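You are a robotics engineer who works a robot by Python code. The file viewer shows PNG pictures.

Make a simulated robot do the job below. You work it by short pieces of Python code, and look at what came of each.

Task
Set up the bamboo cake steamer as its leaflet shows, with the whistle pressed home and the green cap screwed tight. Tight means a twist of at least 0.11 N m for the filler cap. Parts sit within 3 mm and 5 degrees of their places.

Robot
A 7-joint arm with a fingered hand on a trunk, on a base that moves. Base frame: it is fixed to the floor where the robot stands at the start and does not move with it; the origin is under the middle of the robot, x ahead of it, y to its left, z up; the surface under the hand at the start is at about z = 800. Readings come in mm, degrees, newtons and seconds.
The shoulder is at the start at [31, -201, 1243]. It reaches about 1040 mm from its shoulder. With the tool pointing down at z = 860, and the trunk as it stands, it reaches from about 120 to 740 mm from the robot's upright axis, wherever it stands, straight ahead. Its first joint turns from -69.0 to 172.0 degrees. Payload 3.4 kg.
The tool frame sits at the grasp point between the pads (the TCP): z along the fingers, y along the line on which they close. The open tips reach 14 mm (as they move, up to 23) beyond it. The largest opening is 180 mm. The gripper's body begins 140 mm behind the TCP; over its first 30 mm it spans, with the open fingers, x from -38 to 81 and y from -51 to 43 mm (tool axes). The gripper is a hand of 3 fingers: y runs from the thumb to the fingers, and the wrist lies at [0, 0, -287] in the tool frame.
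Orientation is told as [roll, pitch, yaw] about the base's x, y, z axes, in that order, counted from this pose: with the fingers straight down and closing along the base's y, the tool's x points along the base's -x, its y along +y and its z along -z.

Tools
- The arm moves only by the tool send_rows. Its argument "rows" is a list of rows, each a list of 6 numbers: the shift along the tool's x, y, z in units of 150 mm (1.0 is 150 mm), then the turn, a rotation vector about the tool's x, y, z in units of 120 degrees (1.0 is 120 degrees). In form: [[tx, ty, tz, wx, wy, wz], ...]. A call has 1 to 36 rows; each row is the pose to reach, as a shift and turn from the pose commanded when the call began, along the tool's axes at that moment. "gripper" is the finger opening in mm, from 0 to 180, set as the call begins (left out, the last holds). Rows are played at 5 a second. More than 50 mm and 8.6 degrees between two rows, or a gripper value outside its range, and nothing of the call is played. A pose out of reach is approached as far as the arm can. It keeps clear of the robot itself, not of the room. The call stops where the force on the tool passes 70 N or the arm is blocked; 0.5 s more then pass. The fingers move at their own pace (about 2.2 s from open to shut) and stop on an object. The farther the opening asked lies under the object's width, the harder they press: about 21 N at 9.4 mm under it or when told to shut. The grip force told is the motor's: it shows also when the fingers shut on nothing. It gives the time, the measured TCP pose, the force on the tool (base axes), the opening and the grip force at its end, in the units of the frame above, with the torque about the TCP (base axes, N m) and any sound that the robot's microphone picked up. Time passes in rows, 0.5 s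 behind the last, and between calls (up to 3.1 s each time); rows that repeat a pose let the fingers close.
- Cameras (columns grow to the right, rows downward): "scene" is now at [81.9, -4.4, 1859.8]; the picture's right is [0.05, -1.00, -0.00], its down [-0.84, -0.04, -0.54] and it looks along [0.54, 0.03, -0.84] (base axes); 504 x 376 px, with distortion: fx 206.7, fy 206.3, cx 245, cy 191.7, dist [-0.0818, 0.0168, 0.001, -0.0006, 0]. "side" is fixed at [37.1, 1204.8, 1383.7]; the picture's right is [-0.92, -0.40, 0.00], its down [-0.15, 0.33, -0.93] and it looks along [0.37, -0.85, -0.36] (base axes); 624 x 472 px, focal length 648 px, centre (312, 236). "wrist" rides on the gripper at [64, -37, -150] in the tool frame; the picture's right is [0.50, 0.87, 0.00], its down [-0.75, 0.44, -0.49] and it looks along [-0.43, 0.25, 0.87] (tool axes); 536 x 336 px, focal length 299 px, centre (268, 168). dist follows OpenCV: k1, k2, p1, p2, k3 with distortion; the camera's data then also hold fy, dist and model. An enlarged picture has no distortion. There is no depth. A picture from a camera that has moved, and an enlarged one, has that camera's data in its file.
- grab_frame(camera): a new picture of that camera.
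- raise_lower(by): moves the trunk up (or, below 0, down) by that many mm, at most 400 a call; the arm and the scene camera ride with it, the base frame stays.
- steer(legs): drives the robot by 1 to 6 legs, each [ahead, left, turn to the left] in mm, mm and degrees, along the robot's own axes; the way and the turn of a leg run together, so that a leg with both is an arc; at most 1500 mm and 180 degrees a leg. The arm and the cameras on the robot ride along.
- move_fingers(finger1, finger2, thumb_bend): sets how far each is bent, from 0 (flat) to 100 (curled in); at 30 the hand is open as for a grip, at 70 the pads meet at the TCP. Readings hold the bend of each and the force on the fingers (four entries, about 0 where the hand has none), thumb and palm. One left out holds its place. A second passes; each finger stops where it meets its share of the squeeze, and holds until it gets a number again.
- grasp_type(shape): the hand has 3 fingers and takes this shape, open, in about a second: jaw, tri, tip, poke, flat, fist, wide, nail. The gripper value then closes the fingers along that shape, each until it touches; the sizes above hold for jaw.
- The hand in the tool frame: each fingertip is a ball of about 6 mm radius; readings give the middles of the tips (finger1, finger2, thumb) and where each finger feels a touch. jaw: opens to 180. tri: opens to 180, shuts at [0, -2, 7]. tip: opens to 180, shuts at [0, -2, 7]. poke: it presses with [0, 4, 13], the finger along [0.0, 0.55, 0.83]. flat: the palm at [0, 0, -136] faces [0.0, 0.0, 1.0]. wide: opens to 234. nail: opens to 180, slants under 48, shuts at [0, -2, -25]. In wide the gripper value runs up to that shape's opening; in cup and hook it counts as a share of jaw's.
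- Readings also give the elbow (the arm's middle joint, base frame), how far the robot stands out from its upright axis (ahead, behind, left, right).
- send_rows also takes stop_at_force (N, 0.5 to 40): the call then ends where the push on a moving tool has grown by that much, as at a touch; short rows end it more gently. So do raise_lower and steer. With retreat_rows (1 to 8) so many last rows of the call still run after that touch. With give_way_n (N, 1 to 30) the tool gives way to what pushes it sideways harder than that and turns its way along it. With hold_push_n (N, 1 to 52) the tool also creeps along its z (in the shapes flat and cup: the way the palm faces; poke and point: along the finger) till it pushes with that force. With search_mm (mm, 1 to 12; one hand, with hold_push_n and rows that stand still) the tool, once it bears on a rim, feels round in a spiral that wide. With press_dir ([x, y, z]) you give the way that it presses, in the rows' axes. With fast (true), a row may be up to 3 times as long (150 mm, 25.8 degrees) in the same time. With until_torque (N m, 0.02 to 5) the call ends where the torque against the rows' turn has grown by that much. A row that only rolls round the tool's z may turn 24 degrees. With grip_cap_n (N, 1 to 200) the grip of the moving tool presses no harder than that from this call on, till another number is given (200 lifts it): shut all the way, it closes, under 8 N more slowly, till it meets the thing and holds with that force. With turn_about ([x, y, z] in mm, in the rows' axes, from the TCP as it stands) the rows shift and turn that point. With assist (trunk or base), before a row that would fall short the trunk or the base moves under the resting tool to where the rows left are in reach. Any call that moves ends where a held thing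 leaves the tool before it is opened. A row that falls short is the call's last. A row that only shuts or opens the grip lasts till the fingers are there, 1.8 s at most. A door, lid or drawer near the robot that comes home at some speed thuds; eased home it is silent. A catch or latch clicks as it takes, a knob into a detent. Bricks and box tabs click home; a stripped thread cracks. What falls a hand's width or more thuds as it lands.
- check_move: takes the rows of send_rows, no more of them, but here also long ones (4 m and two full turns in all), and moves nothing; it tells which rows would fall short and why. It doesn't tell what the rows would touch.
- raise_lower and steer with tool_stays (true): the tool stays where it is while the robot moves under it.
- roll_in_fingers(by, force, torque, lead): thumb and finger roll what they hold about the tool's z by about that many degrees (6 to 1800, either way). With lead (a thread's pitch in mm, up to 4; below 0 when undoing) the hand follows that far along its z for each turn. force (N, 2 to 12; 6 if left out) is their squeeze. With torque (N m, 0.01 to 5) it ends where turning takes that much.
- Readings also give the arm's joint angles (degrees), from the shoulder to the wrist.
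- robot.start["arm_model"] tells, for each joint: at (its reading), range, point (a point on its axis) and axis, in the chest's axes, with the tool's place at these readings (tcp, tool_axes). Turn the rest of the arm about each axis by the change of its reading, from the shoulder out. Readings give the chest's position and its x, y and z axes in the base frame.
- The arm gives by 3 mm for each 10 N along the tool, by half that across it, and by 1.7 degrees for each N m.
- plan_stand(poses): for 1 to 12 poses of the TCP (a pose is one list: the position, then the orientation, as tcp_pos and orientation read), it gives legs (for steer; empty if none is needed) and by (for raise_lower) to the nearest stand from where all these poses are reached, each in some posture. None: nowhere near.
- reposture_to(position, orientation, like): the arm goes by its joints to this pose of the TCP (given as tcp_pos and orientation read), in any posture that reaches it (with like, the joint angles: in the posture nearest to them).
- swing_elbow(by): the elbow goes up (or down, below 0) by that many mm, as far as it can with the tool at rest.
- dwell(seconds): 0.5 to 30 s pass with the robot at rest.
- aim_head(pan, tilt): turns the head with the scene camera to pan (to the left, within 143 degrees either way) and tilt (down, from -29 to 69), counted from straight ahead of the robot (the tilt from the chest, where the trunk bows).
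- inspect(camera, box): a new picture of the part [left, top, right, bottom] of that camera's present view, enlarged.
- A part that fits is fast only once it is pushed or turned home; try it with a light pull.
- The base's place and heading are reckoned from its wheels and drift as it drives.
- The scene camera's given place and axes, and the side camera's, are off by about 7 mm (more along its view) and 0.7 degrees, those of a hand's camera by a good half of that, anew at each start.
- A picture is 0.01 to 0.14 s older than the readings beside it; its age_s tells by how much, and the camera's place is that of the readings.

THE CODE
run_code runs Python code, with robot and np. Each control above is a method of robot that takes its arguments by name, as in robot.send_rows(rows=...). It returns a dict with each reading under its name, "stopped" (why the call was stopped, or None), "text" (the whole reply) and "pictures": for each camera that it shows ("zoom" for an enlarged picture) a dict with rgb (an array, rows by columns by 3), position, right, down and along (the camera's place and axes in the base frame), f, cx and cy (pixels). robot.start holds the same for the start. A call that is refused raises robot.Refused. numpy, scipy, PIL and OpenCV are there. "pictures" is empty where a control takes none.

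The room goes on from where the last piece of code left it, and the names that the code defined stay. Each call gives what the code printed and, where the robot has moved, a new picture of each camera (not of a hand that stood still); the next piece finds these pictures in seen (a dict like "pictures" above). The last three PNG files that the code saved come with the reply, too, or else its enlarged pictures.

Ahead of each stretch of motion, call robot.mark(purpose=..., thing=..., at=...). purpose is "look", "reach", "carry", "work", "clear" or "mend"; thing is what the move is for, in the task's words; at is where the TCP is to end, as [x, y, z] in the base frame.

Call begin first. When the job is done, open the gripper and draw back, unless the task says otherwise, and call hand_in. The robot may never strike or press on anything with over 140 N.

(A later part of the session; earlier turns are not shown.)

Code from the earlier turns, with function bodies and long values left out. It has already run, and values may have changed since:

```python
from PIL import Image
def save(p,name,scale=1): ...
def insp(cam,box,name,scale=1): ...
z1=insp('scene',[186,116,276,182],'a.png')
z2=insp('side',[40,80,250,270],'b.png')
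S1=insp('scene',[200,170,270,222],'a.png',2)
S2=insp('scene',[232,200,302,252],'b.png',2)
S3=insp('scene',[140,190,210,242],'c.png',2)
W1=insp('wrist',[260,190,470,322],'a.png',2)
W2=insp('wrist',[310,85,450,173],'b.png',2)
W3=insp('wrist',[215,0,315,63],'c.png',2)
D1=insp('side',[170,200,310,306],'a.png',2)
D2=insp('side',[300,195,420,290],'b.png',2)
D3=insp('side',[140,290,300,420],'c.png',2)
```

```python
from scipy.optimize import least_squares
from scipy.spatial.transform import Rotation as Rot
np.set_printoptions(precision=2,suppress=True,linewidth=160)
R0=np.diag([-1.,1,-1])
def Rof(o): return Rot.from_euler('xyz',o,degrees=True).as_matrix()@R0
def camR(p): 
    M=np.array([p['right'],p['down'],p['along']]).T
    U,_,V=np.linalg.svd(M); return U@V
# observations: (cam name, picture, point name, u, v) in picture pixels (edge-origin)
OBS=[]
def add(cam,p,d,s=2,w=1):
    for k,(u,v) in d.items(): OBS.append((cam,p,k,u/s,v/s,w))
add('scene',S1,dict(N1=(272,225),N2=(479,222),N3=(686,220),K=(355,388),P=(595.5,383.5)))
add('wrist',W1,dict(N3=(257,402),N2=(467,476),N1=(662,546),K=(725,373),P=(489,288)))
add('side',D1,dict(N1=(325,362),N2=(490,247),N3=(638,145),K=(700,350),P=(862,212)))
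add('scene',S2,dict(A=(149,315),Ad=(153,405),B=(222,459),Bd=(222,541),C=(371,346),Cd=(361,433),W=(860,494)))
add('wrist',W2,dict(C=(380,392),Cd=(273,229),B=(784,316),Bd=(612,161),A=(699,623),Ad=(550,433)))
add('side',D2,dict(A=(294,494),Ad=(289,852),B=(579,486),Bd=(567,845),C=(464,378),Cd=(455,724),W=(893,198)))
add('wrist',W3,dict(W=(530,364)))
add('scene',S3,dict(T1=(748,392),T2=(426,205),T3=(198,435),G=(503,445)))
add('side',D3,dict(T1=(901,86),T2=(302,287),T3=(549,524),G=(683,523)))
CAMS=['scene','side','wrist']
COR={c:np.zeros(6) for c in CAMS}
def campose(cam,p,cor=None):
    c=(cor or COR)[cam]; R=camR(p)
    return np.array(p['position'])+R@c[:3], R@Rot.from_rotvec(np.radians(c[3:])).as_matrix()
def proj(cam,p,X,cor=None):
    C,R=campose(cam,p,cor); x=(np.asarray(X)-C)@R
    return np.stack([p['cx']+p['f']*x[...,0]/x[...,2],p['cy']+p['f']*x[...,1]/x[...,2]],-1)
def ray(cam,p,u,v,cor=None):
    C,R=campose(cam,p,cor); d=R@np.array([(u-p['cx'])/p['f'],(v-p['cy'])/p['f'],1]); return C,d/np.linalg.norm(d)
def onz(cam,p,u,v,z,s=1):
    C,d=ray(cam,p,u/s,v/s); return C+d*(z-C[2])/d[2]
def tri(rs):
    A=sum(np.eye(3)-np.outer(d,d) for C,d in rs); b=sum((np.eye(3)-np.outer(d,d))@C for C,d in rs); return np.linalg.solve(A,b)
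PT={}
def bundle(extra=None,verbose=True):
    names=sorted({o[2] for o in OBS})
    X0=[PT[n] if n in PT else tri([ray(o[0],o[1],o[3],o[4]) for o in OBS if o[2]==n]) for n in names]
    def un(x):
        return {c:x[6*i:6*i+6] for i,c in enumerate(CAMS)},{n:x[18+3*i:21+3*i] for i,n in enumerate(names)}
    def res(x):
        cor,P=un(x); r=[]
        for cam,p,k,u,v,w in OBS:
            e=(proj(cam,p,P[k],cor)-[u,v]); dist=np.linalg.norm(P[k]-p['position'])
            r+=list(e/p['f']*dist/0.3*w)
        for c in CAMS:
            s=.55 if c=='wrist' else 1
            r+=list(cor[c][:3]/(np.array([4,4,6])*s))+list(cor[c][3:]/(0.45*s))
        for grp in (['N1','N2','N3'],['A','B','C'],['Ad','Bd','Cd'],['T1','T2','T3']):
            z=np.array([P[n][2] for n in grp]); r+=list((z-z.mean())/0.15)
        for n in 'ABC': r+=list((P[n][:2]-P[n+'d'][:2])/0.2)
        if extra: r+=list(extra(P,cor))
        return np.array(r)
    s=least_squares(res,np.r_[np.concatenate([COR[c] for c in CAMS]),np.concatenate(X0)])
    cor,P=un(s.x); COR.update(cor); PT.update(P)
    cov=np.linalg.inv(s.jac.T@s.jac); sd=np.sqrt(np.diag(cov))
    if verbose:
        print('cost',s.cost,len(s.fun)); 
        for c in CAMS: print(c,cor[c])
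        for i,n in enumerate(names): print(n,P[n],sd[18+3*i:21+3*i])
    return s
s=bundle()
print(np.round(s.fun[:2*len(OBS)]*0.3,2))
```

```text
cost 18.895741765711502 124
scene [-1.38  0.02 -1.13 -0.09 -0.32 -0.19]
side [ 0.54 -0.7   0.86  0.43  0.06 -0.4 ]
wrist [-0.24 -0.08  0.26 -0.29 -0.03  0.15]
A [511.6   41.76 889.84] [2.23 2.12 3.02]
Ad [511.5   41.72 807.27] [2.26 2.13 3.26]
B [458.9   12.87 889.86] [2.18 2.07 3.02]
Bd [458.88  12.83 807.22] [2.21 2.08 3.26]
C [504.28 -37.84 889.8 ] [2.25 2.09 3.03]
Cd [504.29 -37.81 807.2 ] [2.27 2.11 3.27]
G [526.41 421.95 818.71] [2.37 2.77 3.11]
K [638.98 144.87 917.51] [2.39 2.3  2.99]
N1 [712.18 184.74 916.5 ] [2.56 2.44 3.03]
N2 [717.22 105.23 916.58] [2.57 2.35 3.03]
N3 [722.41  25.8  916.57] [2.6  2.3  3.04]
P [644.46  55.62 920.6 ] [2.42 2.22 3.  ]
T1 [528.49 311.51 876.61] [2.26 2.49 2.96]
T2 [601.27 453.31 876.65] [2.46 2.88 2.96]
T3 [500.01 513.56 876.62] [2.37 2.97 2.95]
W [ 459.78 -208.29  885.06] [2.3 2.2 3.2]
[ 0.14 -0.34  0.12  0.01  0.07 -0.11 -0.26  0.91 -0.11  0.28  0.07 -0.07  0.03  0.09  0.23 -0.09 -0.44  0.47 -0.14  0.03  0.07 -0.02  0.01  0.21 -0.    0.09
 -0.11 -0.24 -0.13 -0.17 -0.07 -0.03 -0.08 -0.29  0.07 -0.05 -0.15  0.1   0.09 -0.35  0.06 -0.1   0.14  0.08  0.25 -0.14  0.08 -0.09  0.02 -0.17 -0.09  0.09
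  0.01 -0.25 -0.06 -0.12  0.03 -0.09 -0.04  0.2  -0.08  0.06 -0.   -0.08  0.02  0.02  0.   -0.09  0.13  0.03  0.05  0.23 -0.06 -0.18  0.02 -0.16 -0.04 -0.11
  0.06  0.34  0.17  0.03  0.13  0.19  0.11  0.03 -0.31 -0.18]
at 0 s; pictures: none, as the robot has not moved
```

```python
def depth(cam,p,X):
    C,R=campose(cam,p); return ((np.asarray(X)-C)@R)[2]
def width(cam,p,X,px,s=2): 
    C,R=campose(cam,p); x=(np.asarray(X)-C)@R
    return px/s/p['f']*x[2]/np.sqrt(1+(x[0]/x[2])**2)
def zfront(cam,p,X,rad,v,s=2):
    # height at which the nearest point of circle appears at row v
    C,R=campose(cam,p); d=C[:2]-X[:2]; d/=np.linalg.norm(d)
    zs=np.arange(780,1050,0.05); Q=np.c_[np.tile(X[:2]+d*rad,(len(zs),1)),zs]
    return zs[np.argmin(abs(proj(cam,p,Q)[:,1]-v/s))]
for n,px,vb in (('N1',131,444),('N2',124,325),('N3',118,218),('K',107,431),('P',49.5,292)):
    w=width('side',D1,PT[n],px); print(n,w,zfront('side',D1,PT[n],w/2,vb),PT[n][2])
for n,px,vb in (('A',66,572),('B',67,564),('C',63,452),('Ad',133,893),('Bd',135,887),('W',86,533)):
    w=width('side',D2,PT[n],px); print(n,w,zfront('side',D2,PT[n],w/2,vb),PT[n][2])
w=19.5
for v in (228,342,378,455): print('whistle',v,zfront('side',D2,PT['W'],w/2,v))
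for n,px,pin,vb in (('T1',171,126,402),('T2',190,141,629),('T3',205,153,895)):
    w=width('side',D3,PT[n],px); print(n,w,width('side',D3,PT[n],pin),zfront('side',D3,PT[n],w/2,vb),PT[n][2])
w=width('scene',S3,PT['G'],94); print('cap',w, zfront('side',D3,PT['G'],w/2,631))
import cv2
def overlay(cam,p,circ,name,s=2,lines=()):
    im=np.array(Image.fromarray(np.asarray(p['rgb']).astype(np.uint8)).resize((int(p['rgb'].shape[1]*s),int(p['rgb'].shape[0]*s)),Image.LANCZOS))
    t=np.linspace(0,2*np.pi,48)
    for X,r in circ:
        Q=np.asarray(X)+np.c_[r*np.cos(t),r*np.sin(t),0*t]
        uv=proj(cam,p,Q)*s-0.5
        for a in uv:
            if abs(a).max()<5000: cv2.circle(im,tuple((a*16).astype(int)),14,(255,0,255),-1,cv2.LINE_AA,4)
    for a,b in lines:
        uv=proj(cam,p,np.array([a,b]))*s-0.5
        cv2.line(im,tuple((uv[0]*16).astype(int)),tuple((uv[1]*16).astype(int)),(0,255,255),1,cv2.LINE_AA,4)
    Image.fromarray(im).save(name)
for uv in ((130,488),(825,480),(810,153),(158,162)): print(onz('scene',S1,*uv,901,2))
# leaflet bottom / top
for uv in ((0,72),(973,115)): print(onz('scene',S1,*uv,880,2))
print(robot.plan_stand(poses=[[526,422,815,0,0,0],[639,145,915,0,0,0],[601,453,860,0,0,0],[500,513,860,0,0,0],[460,-208,870,0,0,0],[712,185,1060,0,0,0],[722,26,1060,0,0,0]]))
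```

```text
N1 28.921278575742654 902.4499999998886 916.5002353850499
N2 28.979102497483915 902.5999999998885 916.5783858811017
N3 29.083623512933467 902.6499999998885 916.5675388154988
K 23.93695177968549 902.3999999998887 917.5072580025127
P 11.761677680909466 902.2499999998888 920.5987907493321
A 13.808586626216602 874.9499999999136 889.8413570340339
B 14.04196898171187 875.0999999999135 889.8568821840498
C 13.807826061627066 875.0999999999135 889.7973285907324
Ad 28.430398591974388 804.4499999999778 807.2654414474517
Bd 28.909320470565827 803.9499999999782 807.2230193891279
W 20.483632629354066 802.6499999999794 885.0561580189479
whistle 228 880.8499999999083
whistle 342 851.8499999999347
whistle 378 842.5999999999431
whistle 455 822.7499999999611
T1 40.836245409188024 30.089865038349068 802.04999999998 876.6106900477783
T2 40.835397490471784 30.3041634008238 802.2999999999797 876.6522464512484
T3 40.619942486469 30.316347319169548 802.4499999999796 876.6161394159465
cap 35.023383263591825 801.6499999999803
[602.53 225.81 901.  ]
[619.41 -30.81 901.  ]
[767.46 -21.18 901.  ]
[749.8  236.89 901.  ]
[806.37 314.16 880.  ]
[804.93 -87.54 880.  ]
{'stopped': None, 'text': 'legs: [[150.0, 225.0, 0.0]]\nby: 0.0', 'legs': [[150.0, 225.0, 0.0]], 'by': 0.0, 'pictures': {}}
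at 0 s; pictures: scene, wrist, side
```

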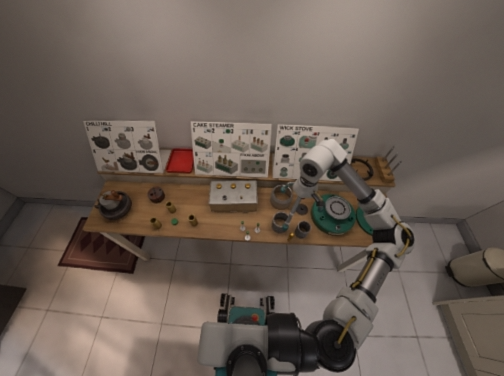

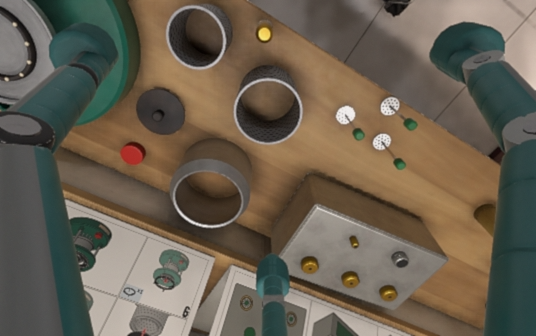

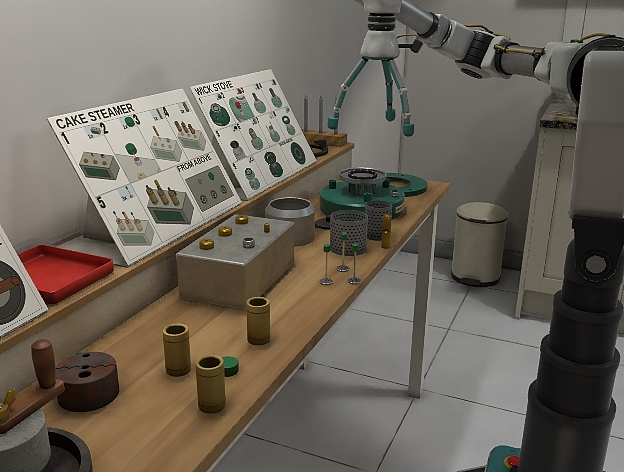

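```python
H1=insp('side',[290,0,480,144],'a.png',2)
H2=insp('scene',[180,225,380,374],'b.png',2)
H3=insp('side',[300,200,624,472],'c.png',1.5)
```

```text
at 0 s; pictures: a.png, b.png, c.png
```

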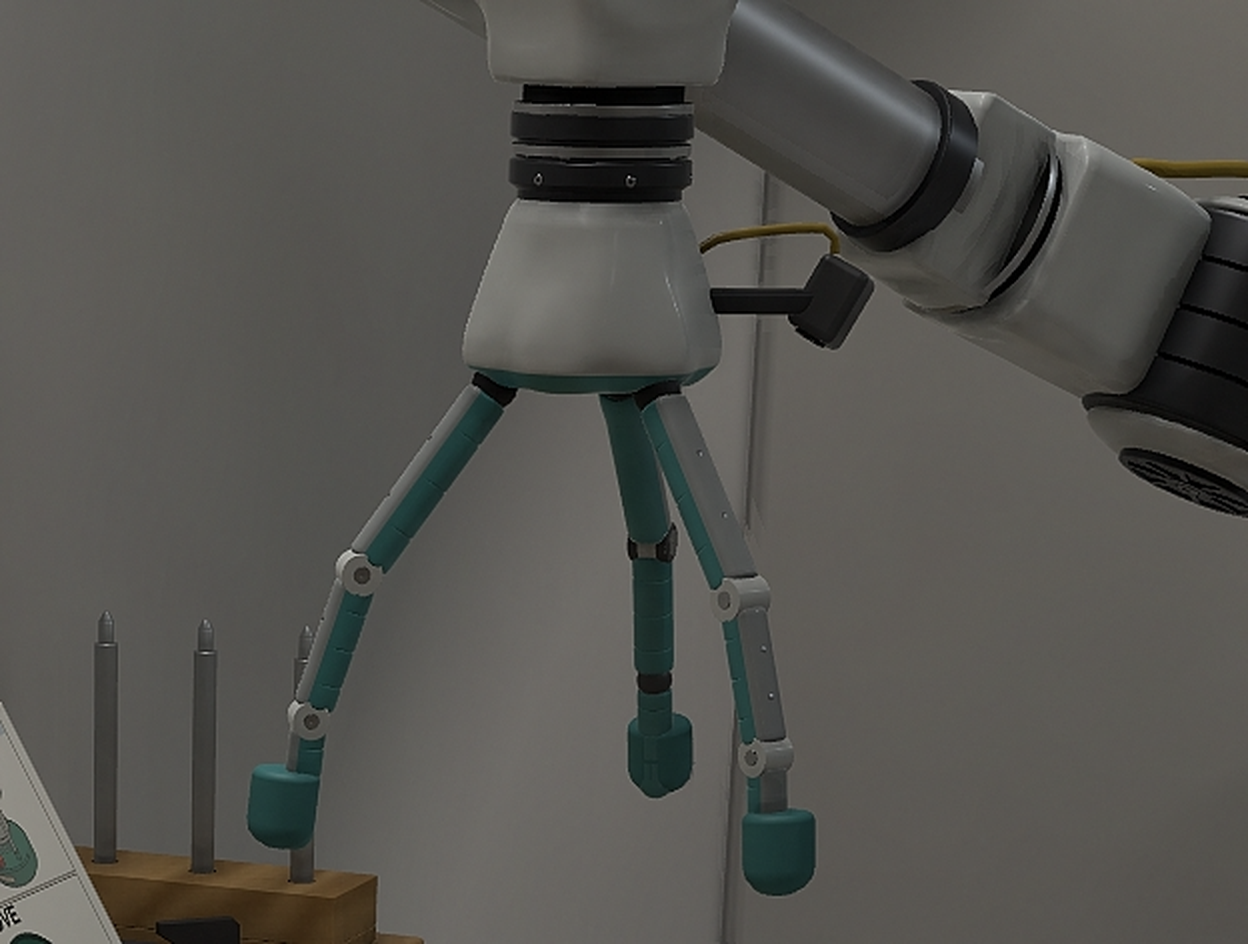

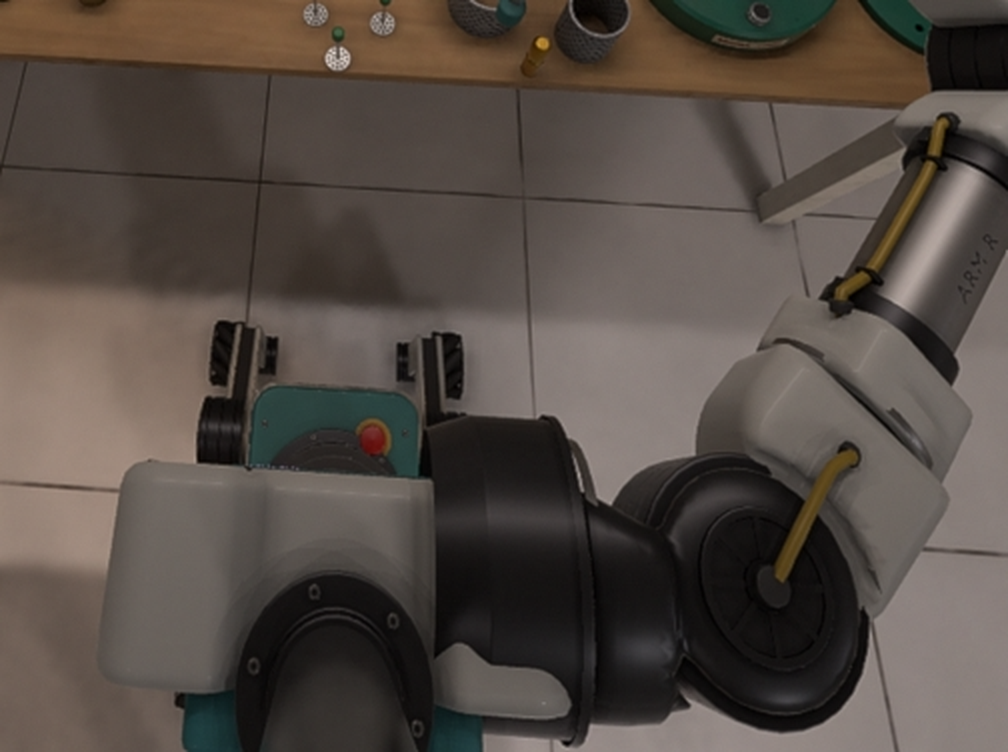

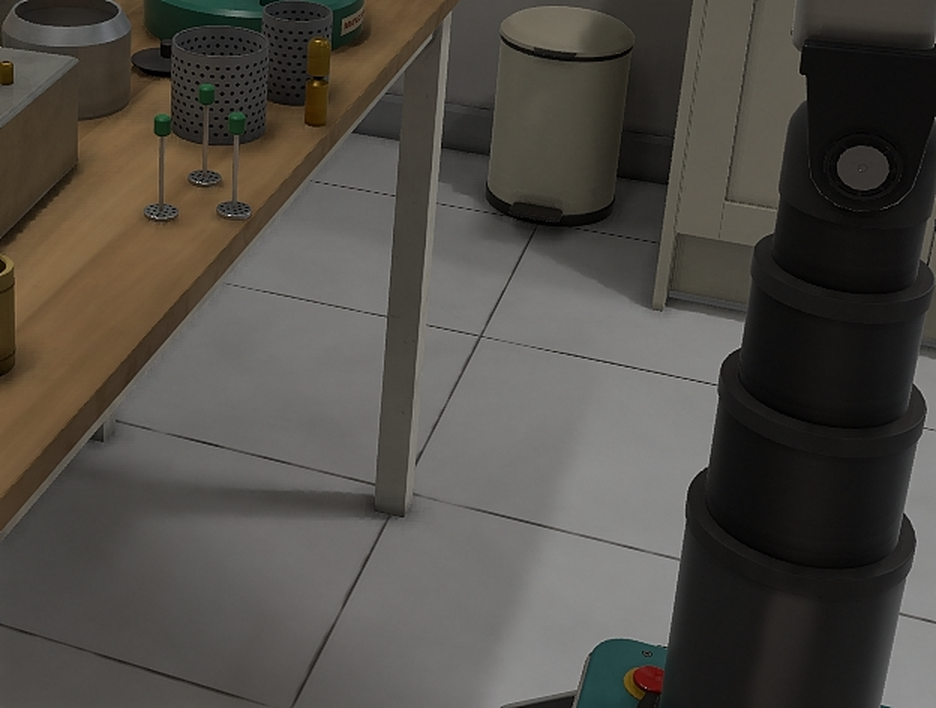

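```python
H4=insp('side',[320,85,425,145],'a.png',2)
H5=insp('wrist',[400,0,536,120],'b.png',1.5)
H6=insp('wrist',[220,240,330,336],'c.png',1.5)
st=robot.start
Rt=Rof(st['orientation']); tp=np.array(st['tcp_pos'])
tips=[tp+Rt@np.array(t) for t in st['fingertips']]
overlay('side',H4,[(t,6) for t in tips],'a.png')
overlay('wrist',H5,[(t,6) for t in tips],'b.png',1.5)
overlay('wrist',H6,[(t,6) for t in tips],'c.png',1.5)
print(H4['f'],[depth('side',H4,t) for t in tips])
```

```text
3853.4 [np.float64(1388.4396856397702), np.float64(1450.812706957402), np.float64(1542.9078772481962)]
at 0 s; pictures: a.png, b.png, c.png
```

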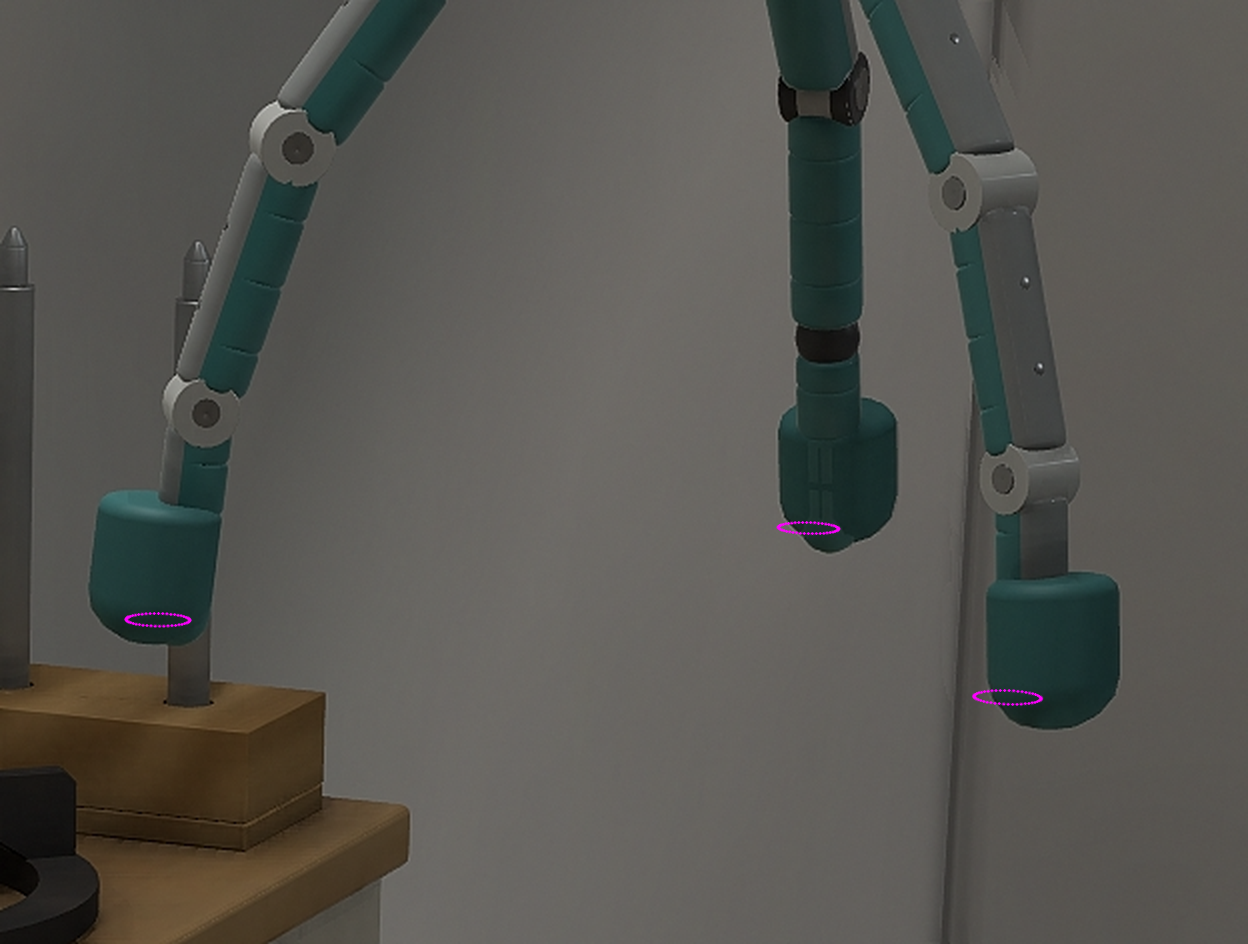

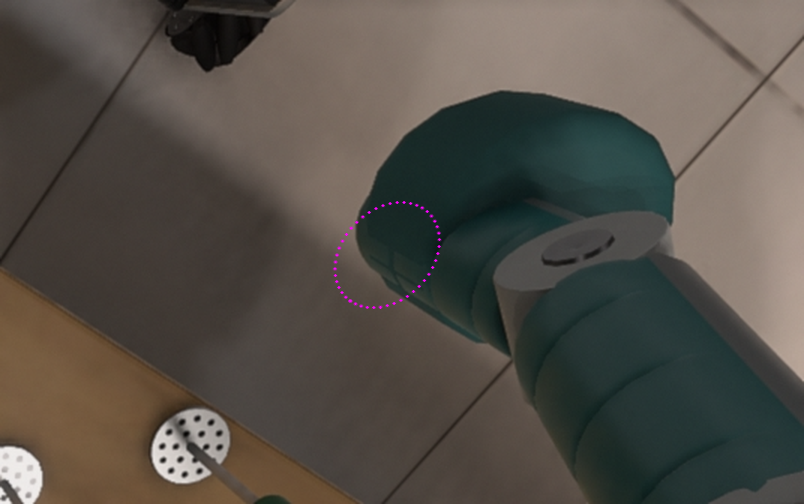

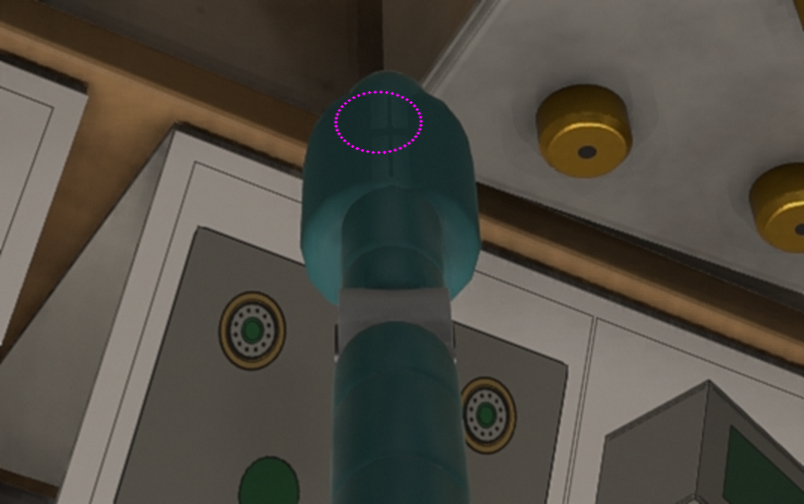

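```python
AM=robot.start['arm_model']
q0=np.array(AM['at']); JP=np.array(AM['point']); JA=np.array(AM['axis']); JR=np.array(AM['range'])
def fk(q):
    R=np.eye(3); t=np.zeros(3); pts=[]
    for i in range(7):
        pts.append(R@JP[i]+t)
        Ri=Rot.from_rotvec(JA[i]/np.linalg.norm(JA[i])*np.radians(q[i]-q0[i])).as_matrix()
        t=R@(JP[i]-Ri@JP[i])+t; R=R@Ri
    return R@np.array(AM['tcp'])+t, R@np.array(AM['tool_axes']).T, np.array(pts)
CP=np.array(st['chest position']); CA=np.array(st['chest axes']).T
p,R,_=fk(q0); print(CP+CA@p, CA@R)
def ik(pos,yaw,cp,qi):
    Rt=Rof([0,0,yaw])
    def res(q):
        p,R,_=fk(q)
        return np.r_[(cp+CA@p-pos),Rot.from_matrix((CA@R)@Rt.T).as_rotvec()*300,(q-qi)*0.01]
    s=least_squares(res,np.clip(qi,JR[:,0]+1,JR[:,1]-1),bounds=(JR[:,0],JR[:,1]))
    return s.x,np.linalg.norm(s.fun[:6]),cp+CA@fk(s.x)[2][3]
for base in ([150,225,0],[150,225,120],[130,280,120],[150,300,150]):
    print('base',base); q=q0.copy(); cp=CP+base
    for n,pos,yaw in (('cap',[526,422,820],40),('neck',[639,145,920],40),('wh',[460,-208,870],40),('pipe',[644,56,1000],40),('T3',[500,513,860],40),('T3up',[500,513,1000],40),('T2',[601,453,1000],40),('N1',[712,185,1090],40),('N3',[722,26,1090],40),('B',[459,13,880],40)):
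        q,e,el=ik(np.array(pos),yaw,cp,q); print(' ',n,np.round(q),round(e,1),np.round(el))
# neighbours
print(tri([ray('side',D2,515/2,207/2),ray('wrist',st['pictures']['wrist'],268,111)]), tri([ray('side',D2,810/2,92/2),ray('wrist',st['pictures']['wrist'],197,36)]))
print(width('side',D2,[535,-165,890],372),width('side',D2,[490,-280,890],267))
print(tri([ray('side',z2,270,459),ray('scene',z1,53,333)]),tri([ray('side',z2,70,95),ray('scene',z1,27,35)]),tri([ray('side',z2,552,311),ray('scene',z1,456,351)]),tri([ray('side',z2,407,22),ray('scene',z1,479,52)]))
```

```text
[ 487.54 -179.7  1108.02] [[-1. -0.  0.]
 [-0.  1. -0.]
 [-0. -0. -1.]]
base [150, 225, 0]
  cap [  70.   -1.  -85.   86. -113.   93.  136.] 0.0 [ 537.   65. 1100.]
  neck [  77.   37.  -75.  100. -101.   98.  111.] 0.0 [ 499. -181. 1167.]
  wh [ 72.  99. -86. 119. -95.  74.  71.] 0.0 [ 153. -360. 1256.]
  pipe [ 92.  49. -83. 102. -89.  96. 103.] 0.0 [ 457. -245. 1247.]
  T3 [  79.  -15.  -92.   74. -102.   88.  140.] 0.0 [ 535.  158. 1163.]
  T3up [ 90. -16. -81.  75. -94.  99. 141.] 0.0 [ 542.  162. 1237.]
  T2 [ 91.  -7. -81.  71. -94.  98. 128.] 0.0 [ 560.  102. 1239.]
  N1 [ 96.  25. -75.  79. -90. 107. 104.] 0.0 [ 541. -111. 1275.]
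  N3 [ 95.  43. -74.  82. -90. 108.  89.] 0.0 [ 483. -215. 1268.]
  B [  74.   69.  -84.  134. -102.   87.  115.] 0.0 [ 342. -323. 1195.]
base [150, 225, 120]
  cap [  61.   -2.  -91.   77. -121.   84.  131.] 0.0 [ 508.   69. 1163.]
  neck [  70.   36.  -83.   96. -108.   86.  109.] 0.0 [ 488. -177. 1242.]
  wh [  60.   91.  -92.  111. -103.   58.   74.] 0.0 [ 201. -361. 1350.]
  pipe [ 82.  49. -87. 101. -98.  86. 102.] 0.0 [ 454. -245. 1315.]
  T3 [  66.  -16.  -94.   67. -114.   83.  135.] 0.0 [ 505.  160. 1204.]
  T3up [  77.  -15.  -86.   75. -107.   94.  139.] 0.0 [ 531.  158. 1270.]
  T2 [  79.   -6.  -84.   71. -105.   93.  126.] 0.0 [ 550.  100. 1278.]
  N1 [ 85.  27. -77.  83. -98.  99. 105.] 0.0 [ 537. -121. 1325.]
  N3 [ 84.  45. -75.  86. -97.  98.  90.] 0.0 [ 474. -225. 1329.]
  B [  60.   65.  -87.  126. -117.   77.  114.] 0.0 [ 343. -311. 1263.]
base [130, 280, 120]
  cap [  61.    6.  -90.   83. -120.   83.  128.] 0.0 [ 492.   71. 1165.]
  neck [  69.   42.  -81.   94. -107.   85.  102.] 0.0 [ 447. -153. 1249.]
  wh [ 60.  92. -91. 102. -97.  57.  63.] 0.0 [ 178. -306. 1352.]
  pipe [ 82.  54. -87.  97. -97.  85.  93.] 0.0 [ 411. -212. 1320.]
  T3 [  67.   -7.  -94.   75. -114.   84.  134.] 0.0 [ 502.  160. 1200.]
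  T3up [  77.   -7.  -85.   83. -106.   95.  139.] 0.0 [ 527.  158. 1267.]
  T2 [  79.    1.  -83.   77. -105.   93.  124.] 0.0 [ 537.  102. 1277.]
  N1 [ 85.  32. -77.  81. -97.  99.  98.] 0.0 [ 502.  -99. 1329.]
  N3 [ 84.  48. -75.  81. -97.  98.  81.] 0.0 [ 439. -187. 1333.]
  B [  61.   72.  -88.  122. -113.   72.  103.] 0.0 [ 289. -277. 1289.]
base [150, 300, 150]
  cap [  58.    9.  -91.   85. -123.   81.  129.] 0.0 [ 500.   72. 1178.]
  neck [  67.   45.  -83.   96. -109.   81.  101.] 0.0 [ 449. -150. 1272.]
  wh [ 57.  92. -94.  99. -96.  51.  59.] 0.0 [ 194. -286. 1382.]
  pipe [ 79.  57. -89. 100. -98.  82.  93.] 0.0 [ 410. -207. 1343.]
  T3 [  63.   -4.  -94.   79. -118.   83.  136.] 0.0 [ 514.  161. 1207.]
  T3up [  73.   -4.  -86.   88. -109.   94.  141.] 0.0 [ 543.  159. 1271.]
  T2 [  75.    5.  -84.   82. -107.   92.  126.] 0.0 [ 552.   99. 1284.]
  N1 [ 82.  36. -76.  87. -99.  97.  99.] 0.0 [ 505. -104. 1341.]
  N3 [ 81.  52. -75.  85. -97.  95.  81.] 0.0 [ 437. -187. 1350.]
  B [  57.   75.  -90.  121. -116.   67.  102.] 0.0 [ 290. -263. 1318.]
[ 537.05 -159.68  886.28] [ 500.71 -273.3   886.75]
88.42030781193921 66.54990709515417
[785.43 335.3  909.7 ] [ 936.19  332.62 1166.85] [788.2  -86.95 900.86] [ 932.55  -85.23 1166.63]
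at 0 s; pictures: none, as the robot has not moved
```

```python
LAST=[robot.start]
def show(r):
    LAST[0]=r
    ks=['stopped','clock','tcp_pos','orientation','contact_force','moment','finger_gap','gripper_force','fingertips','finger forces','joint angles','elbow']
    print({k:(np.round(r[k],2).tolist() if isinstance(r.get(k),np.ndarray) else r.get(k)) for k in ks})
    extra=[l for l in r['text'].split('\n') if not any(l.startswith(k) for k in ks+['shape','bend','trunk','robot x','stands','chest','head'])]
    if extra: print('  >>',' | '.join(extra))
    return r
print(onz('scene',H2,230,322,80,2))
robot.mark(purpose='reach',thing='green cap',at=[526,422,822])
r=show(robot.steer(legs=[[150,270,0]]))
print(r['text'])
```

```text
[246.76 182.76  80.  ]
{'stopped': None, 'clock': 2.6, 'tcp_pos': [642.6, 86.2, 1104.6], 'orientation': [0.0, 0.1, 0.5], 'contact_force': [0.4, -0.4, -0.1], 'moment': [0.02, 0.02, 0.03], 'finger_gap': 180.1, 'gripper_force': 0.1, 'fingertips': [[82.8, 48.1, 7.0], [-82.4, 47.7, 7.3], [0.0, -95.8, 7.4]], 'finger forces': [0.1, 0.0, 0.1, 0.1, 0.0, 0.0], 'joint angles': [89.0, 45.6, -62.6, 98.7, -88.4, 115.4, 142.9], 'elbow': [473.7, -187.0, 1245.2]}
clock: 2.6
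tcp_pos: [642.6, 86.2, 1104.6]
orientation: [0.0, 0.1, 0.5]
contact_force: [0.4, -0.4, -0.1]
moment: [0.02, 0.02, 0.03]
finger_gap: 180.1
gripper_force: 0.1
shape: jaw
bend: [30.0, 30.0, 30.0]
finger forces: [0.1, 0.0, 0.1, 0.1, 0.0, 0.0]
fingertips: [[82.8, 48.1, 7.0], [-82.4, 47.7, 7.3], [0.0, -95.8, 7.4]]
joint angles: [89.0, 45.6, -62.6, 98.7, -88.4, 115.4, 142.9]
elbow: [473.7, -187.0, 1245.2]
trunk travel left (down, up): [-350.0, 192.0]
robot x, y, heading: [151.2, 265.6, 0.5]
stands out: [600.0, 262.0, 246.0, 546.0]
chest position: [164.0, 261.7, 1243.4]
chest axes: [[0.9992, 0.0093, -0.0394], [-0.0091, 0.9999, 0.0042], [0.0395, -0.0038, 0.9992]]
head pan, tilt: [2.9, 57.4]
at 3 s; pictures: scene, wrist, side
```

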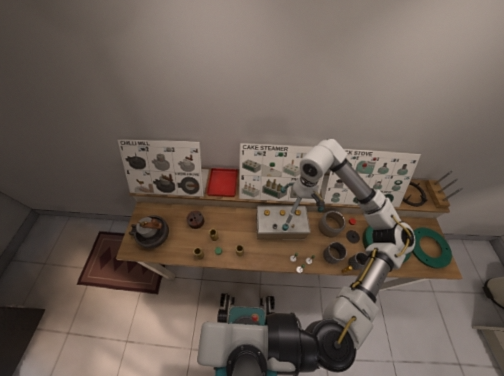

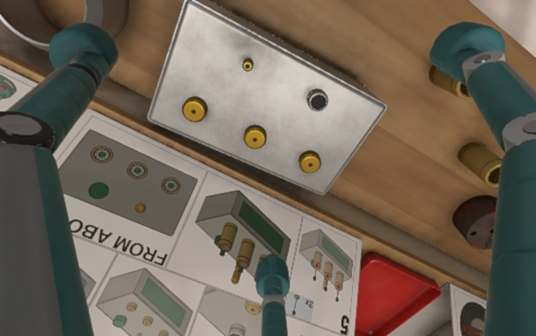

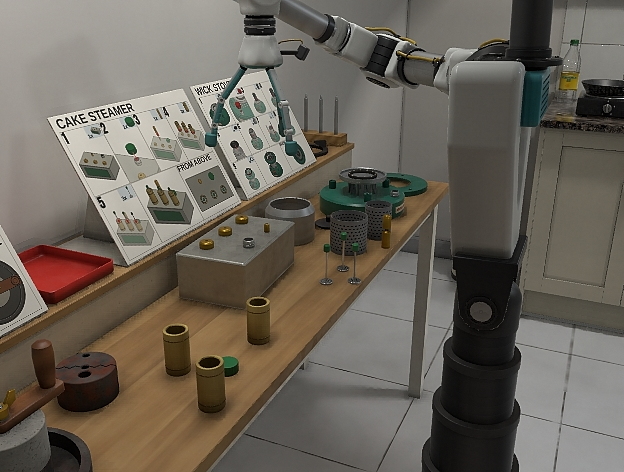

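```python
W4=insp('wrist',[160,50,360,176],'a.png',2)
S4=insp('scene',[250,200,320,252],'b.png',2)
S5=insp('scene',[185,220,255,272],'c.png',2)
for cam,p,ns in (('wrist',W4,['N1','N2','N3','K','P']),('scene',S4,['N1','N2','N3','K','P']),('scene',S5,['T1','T2','T3','G'])):
    print({n:np.round(proj(cam,p,PT[n])*2,1).tolist() for n in ns})
```

```text
{'N1': [784.9, 605.4], 'N2': [484.8, 468.6], 'N3': [153.6, 318.1], 'K': [823.1, 266.6], 'P': [441.4, 72.4]}
{'N1': [257.9, 174.0], 'N2': [479.4, 173.6], 'N3': [700.8, 173.0], 'K': [372.5, 368.6], 'P': [633.2, 365.4]}
{'T1': [803.4, 404.5], 'T2': [422.6, 177.2], 'T3': [202.4, 450.1], 'G': [500.4, 439.5]}
at 3 s; pictures: a.png, b.png, c.png
```

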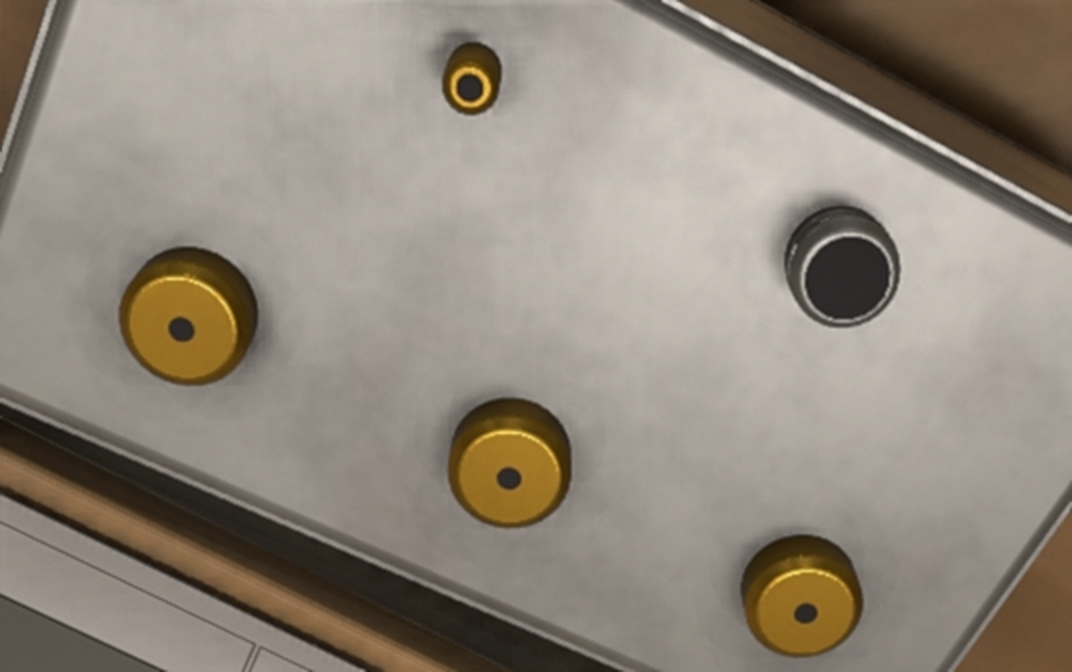

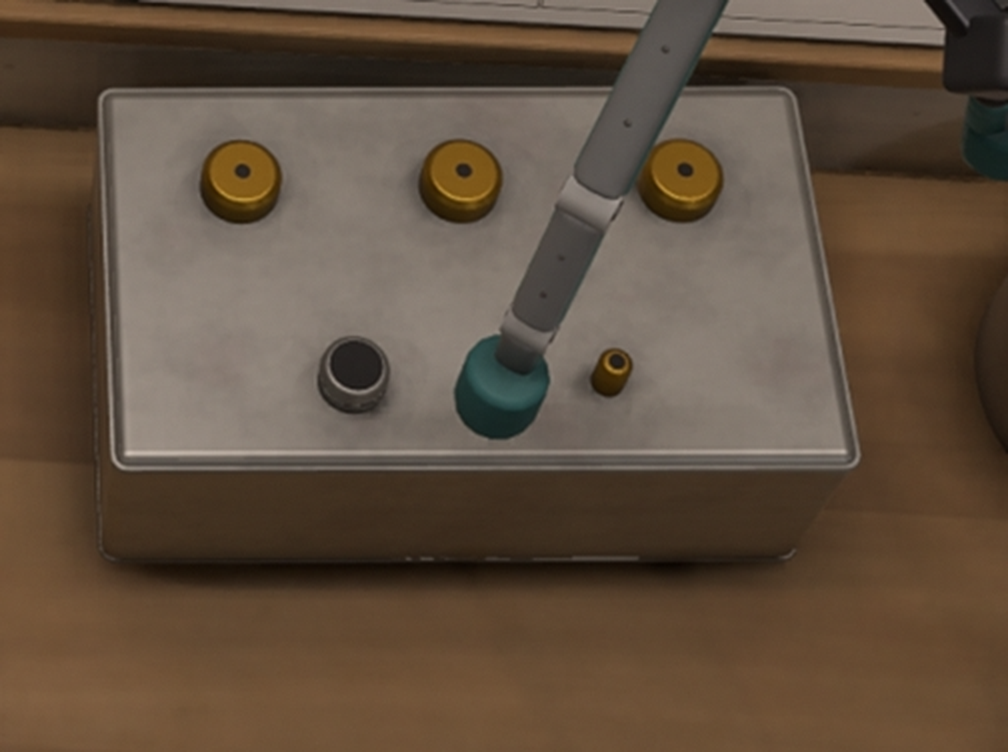

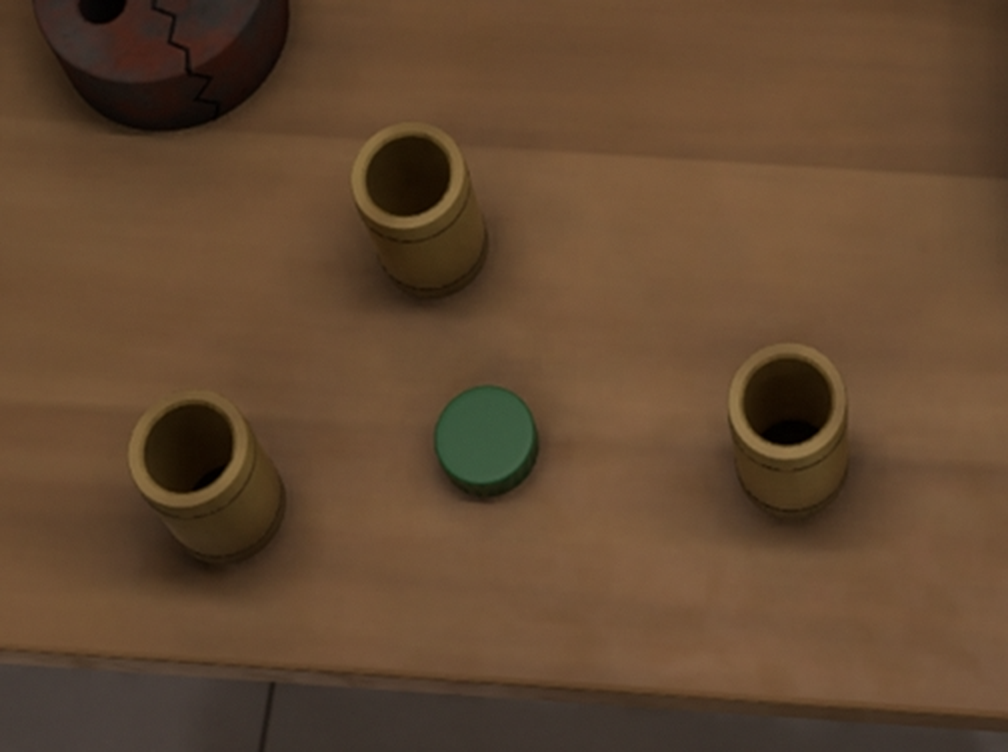

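```python
S6=insp('scene',[285,238,360,294],'a.png',2)
z=insp('wrist',[50,110,370,311],'b.png',2)
print({n:np.round(proj('scene',S6,PT[n])*2,1).tolist() for n in ['A','Ad','B','Bd','C','Cd','W']})
```

```text
{'A': [167.0, 210.1], 'Ad': [123.5, 267.5], 'B': [258.4, 362.5], 'Bd': [207.2, 410.8], 'C': [385.9, 244.0], 'Cd': [327.0, 299.2], 'W': [877.8, 404.2]}
at 3 s; pictures: a.png, b.png
```

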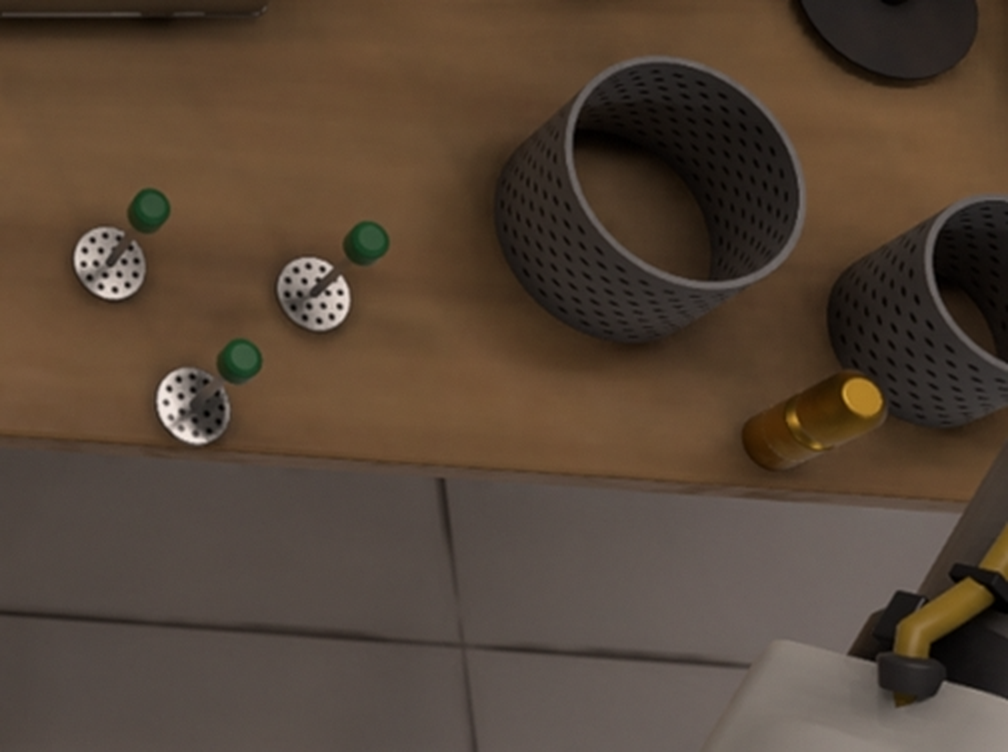

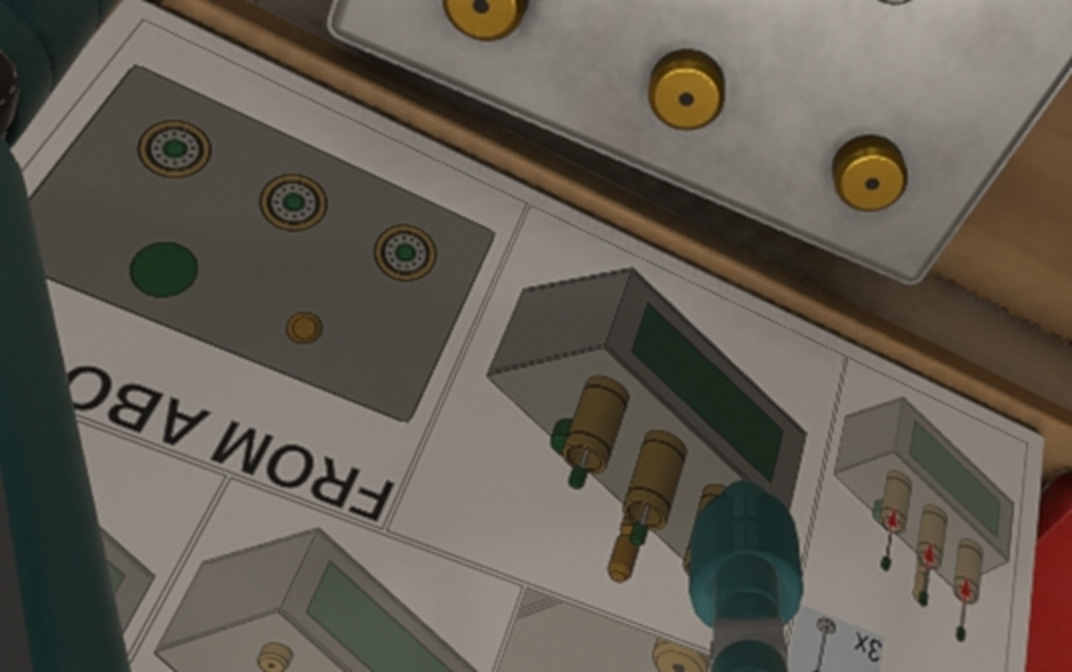

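```python
for p in (S1,S2,S3,W1,W2,W3): p['old']=True
COR['drift']=np.zeros(3)
def campose(cam,p,cor=None):
    cor=cor or COR
    c=cor[cam]; R=p.get('_R')
    if R is None: R=p['_R']=camR(p)
    C=np.array(p['position'])+R@c[:3]; R=R@Rot.from_rotvec(np.radians(c[3:])).as_matrix()
    if cam=='side' or p.get('old'):
        d=cor['drift']; a=np.radians(d[2]); Z=np.array([[np.cos(a),-np.sin(a),0],[np.sin(a),np.cos(a),0],[0,0,1]])
        o=np.array([150,265,0]); C=Z@(C-o)+o+[d[0],d[1],0]; R=Z@R
    return C,R
add('wrist',W4,dict(N3=(181,328.5),N2=(508.5,478.5),N1=(805.5,613),K=(847,278.5),P=(469.5,87.5)))
add('scene',S4,dict(N1=(242,171),N2=(464,170.5),N3=(684.5,170),K=(356,364),P=(616.5,361)))
add('scene',S5,dict(T1=(787,402),T2=(408,176),T3=(189,449),G=(485,436)))
add('scene',S6,dict(A=(151.5,207),Ad=(109.5,263),B=(242,356),Bd=(193,405),C=(369,239),Cd=(314,293),W=(861,397)))
EXTRA=[]
def bundle(verbose=True,only=None):
    names=sorted({o[2] for o in OBS})
    X0=[PT[n] if n in PT else tri([ray(o[0],o[1],o[3],o[4]) for o in OBS if o[2]==n]) for n in names]
    pics={}
    for o in OBS: pics.setdefault(id(o[1]),[]).append(o)
    # one small pose jitter per robot pose (readings' noise)
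    keys=sorted({(o[0],)+tuple(np.round(o[1]['position'],1)) for o in OBS if o[0]!='side'})
    n0=21+3*len(names)
    def un(x):
        cor={c:x[6*i:6*i+6] for i,c in enumerate(CAMS)}; cor['drift']=x[18:21]
        return cor,{n:x[21+3*i:24+3*i] for i,n in enumerate(names)}
    def res(x):
        cor,P=un(x); r=[]
        for os_ in pics.values():
            cam,p=os_[0][:2]; C,R=campose(cam,p,cor)
            if cam!='side':
                j=keys.index((cam,)+tuple(np.round(p['position'],1))); C=C+x[n0+3*j:n0+3*j+3]
            X=(np.array([P[o[2]] for o in os_])-C)@R
            uv=np.array([[o[3]-p['cx'],o[4]-p['cy']] for o in os_])/p['f']
            w=np.array([o[5] for o in os_])
            r+=list(((X[:,:2]-uv*X[:,2:])/0.25*w[:,None]).ravel())
        r+=list(x[n0:]/0.3)
        for c in CAMS:
            s=.55 if c=='wrist' else 1
            r+=list(cor[c][:3]/(np.array([4,4,6])*s))+list(cor[c][3:]/(0.45*s))
        r+=list(cor['drift']/[8,8,0.6])
        for grp in (['N1','N2','N3'],['A','B','C'],['Ad','Bd','Cd'],['T1','T2','T3']):
            z=np.array([P[n][2] for n in grp]); r+=list((z-z.mean())/0.15)
        for n in 'ABC': r+=list((P[n][:2]-P[n+'d'][:2])/0.2)
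        for f in EXTRA: r+=list(f(P,cor))
        return np.array(r)
    s=least_squares(res,np.r_[np.concatenate([COR[c] for c in CAMS]),COR['drift'],np.concatenate(X0),np.zeros(3*len(keys))])
    cor,P=un(s.x); COR.update(cor); PT.update(P)
    cov=np.linalg.inv(s.jac.T@s.jac); sd=np.sqrt(np.diag(cov))
    if verbose:
        print('cost',round(s.cost,1),len(s.fun),'max',np.abs(s.fun).max()); 
        for c in COR: print(c,cor[c])
        for i,n in enumerate(names):
            if only is None or n in only: print(n,P[n],sd[21+3*i:24+3*i])
    return s
s=bundle()
```

```text
cost 44.8 181 max 3.427587106104326
scene [-1.82 -0.99 -1.07 -0.23 -0.3  -0.14]
side [ 0.91  0.    2.52  0.43  0.09 -0.35]
wrist [-0.12 -0.17  0.11 -0.2   0.01  0.13]
drift [0.2  4.84 0.13]
A [510.96  47.52 889.25] [2.2  2.09 2.88]
Ad [510.85  47.44 806.8 ] [2.22 2.1  3.09]
B [458.58  18.6  889.26] [2.22 2.12 2.88]
Bd [458.45  18.48 806.73] [2.24 2.13 3.09]
C [503.93 -32.05 889.15] [2.27 2.21 2.88]
Cd [503.93 -32.19 806.73] [2.29 2.22 3.1 ]
G [525.19 427.66 818.69] [2.08 2.09 2.97]
K [638.21 150.71 917.12] [2.17 2.03 2.83]
N1 [711.08 190.54 916.08] [2.24 2.07 2.86]
N2 [716.25 111.07 916.2 ] [2.29 2.12 2.86]
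N3 [721.45  31.77 916.17] [2.37 2.21 2.87]
P [643.8   61.53 920.16] [2.24 2.12 2.84]
T1 [527.33 317.3  876.43] [2.05 1.98 2.83]
T2 [599.79 458.82 876.5 ] [2.09 2.16 2.83]
T3 [498.63 518.83 876.46] [2.08 2.21 2.83]
W [ 459.87 -202.78  884.24] [2.46 2.58 2.99]
at 3 s; pictures: none, as the robot has not moved
```

```python
def cur():
    r=LAST[0]; return np.array(r['tcp_pos'],float),Rof(r['orientation'])
YAW=[0.5]
def curyaw():
    y=LAST[0]['orientation'][2]; y+=360*round((YAW[0]-y)/360); YAW[0]=y; return y
def bez(P,t):
    P=[np.array(p,float) for p in P]
    while len(P)>1: P=[a*(1-t)+b*t for a,b in zip(P[:-1],P[1:])]
    return P[0]
def mkrows(ctrl,yaw=None,step=40,rot=8.0,nmin=2,tilt=(0,0),yawby=1.0,ease=True):
    """Bezier from the present pose through control points to ctrl[-1]; yaw (unwrapped) reached at share yawby"""
    p0,Rs=cur(); y0=curyaw(); o0=np.array(LAST[0]['orientation'][:2])
    if yaw is None: yaw=y0
    T=np.linspace(0,1,401); Q=np.array([bez([p0]+list(ctrl),t) for t in T])
    L=np.r_[0,np.cumsum(np.linalg.norm(np.diff(Q,axis=0),axis=1))]
    for n in range(nmin,37):
        u=np.arange(0,n+1)/n
        if ease and n>=5:
            v=np.minimum(1,np.minimum(np.arange(1,n+1),np.arange(n,0,-1))/2.5); u=np.r_[0,np.cumsum(v)/v.sum()]
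        pts=np.array([np.interp(u*L[-1],L+T*1e-9,Q[:,k]) for k in range(3)]).T
        w=np.minimum(1,u/yawby); ys=y0+(yaw-y0)*w
        if np.linalg.norm(np.diff(pts,axis=0),axis=1).max()<=step and np.abs(np.diff(ys)).max()<=rot: break
    else: raise ValueError('too long')
    rows=[]; 
    for p,y,k in zip(pts[1:],ys[1:],w[1:]):
        o=o0*(1-k)+np.array(tilt)*k
        Rt=Rot.from_euler('xyz',[0,0,y],degrees=True).as_matrix()@R0 if not np.any(o) else Rof([o[0],o[1],y])
        rv=Rot.from_matrix(Rs.T@Rt).as_rotvec(); a=np.linalg.norm(rv)
        if abs(y-y0)>180: rv=rv/a*(a-2*np.pi)
        rows.append(list(Rs.T@(p-p0)/150)+list(np.degrees(rv)/120))
    return rows,pts,ys
def go(ctrl,yaw=None,step=40,rot=8.0,nmin=2,tilt=(0,0),yawby=1.0,ease=True,hold=0,dry=False,**kw):
    rows,pts,ys=mkrows(ctrl,yaw,step,rot,nmin,tilt,yawby,ease)
    rows+= [rows[-1]]*hold
    if dry:
        print(len(rows),robot.check_move(rows=rows)['text']); print(np.round(np.c_[pts,ys])); return
    r=robot.send_rows(rows=rows,**kw); YAW[0]=ys[-1] if not r['stopped'] else (ys[0]+ys[-1])/2
    return show(r)
G=PT['G']
go([[560,330,1100],[G[0],G[1],1030],[G[0],G[1],905]],yaw=160,dry=True)
```

```text
22 every row is in reach
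fingertips at the last pose, as now bent (base frame): [[585.0, 355.0, 899.0], [429.0, 412.0, 899.0], [556.0, 519.0, 899.0]]
[[ 643.   86. 1105.    0.]
 [ 640.   95. 1104.    4.]
 [ 634.  112. 1104.   10.]
 [ 627.  133. 1103.   18.]
 [ 619.  155. 1101.   26.]
 [ 612.  176. 1099.   33.]
 [ 605.  197. 1097.   41.]
 [ 598.  219. 1094.   49.]
 [ 590.  240. 1090.   57.]
 [ 583.  261. 1085.   65.]
 [ 576.  281. 1079.   72.]
 [ 569.  302. 1072.   80.]
 [ 562.  322. 1064.   88.]
 [ 556.  341. 1054.   96.]
 [ 549.  359. 1043.  104.]
 [ 543.  376. 1029.  112.]
 [ 538.  392. 1013.  119.]
 [ 533.  404.  995.  127.]
 [ 530.  415.  976.  135.]
 [ 527.  422.  954.  143.]
 [ 526.  426.  932.  151.]
 [ 525.  427.  914.  157.]
 [ 525.  428.  905.  160.]]
at 3 s; pictures: scene, wrist, side
```

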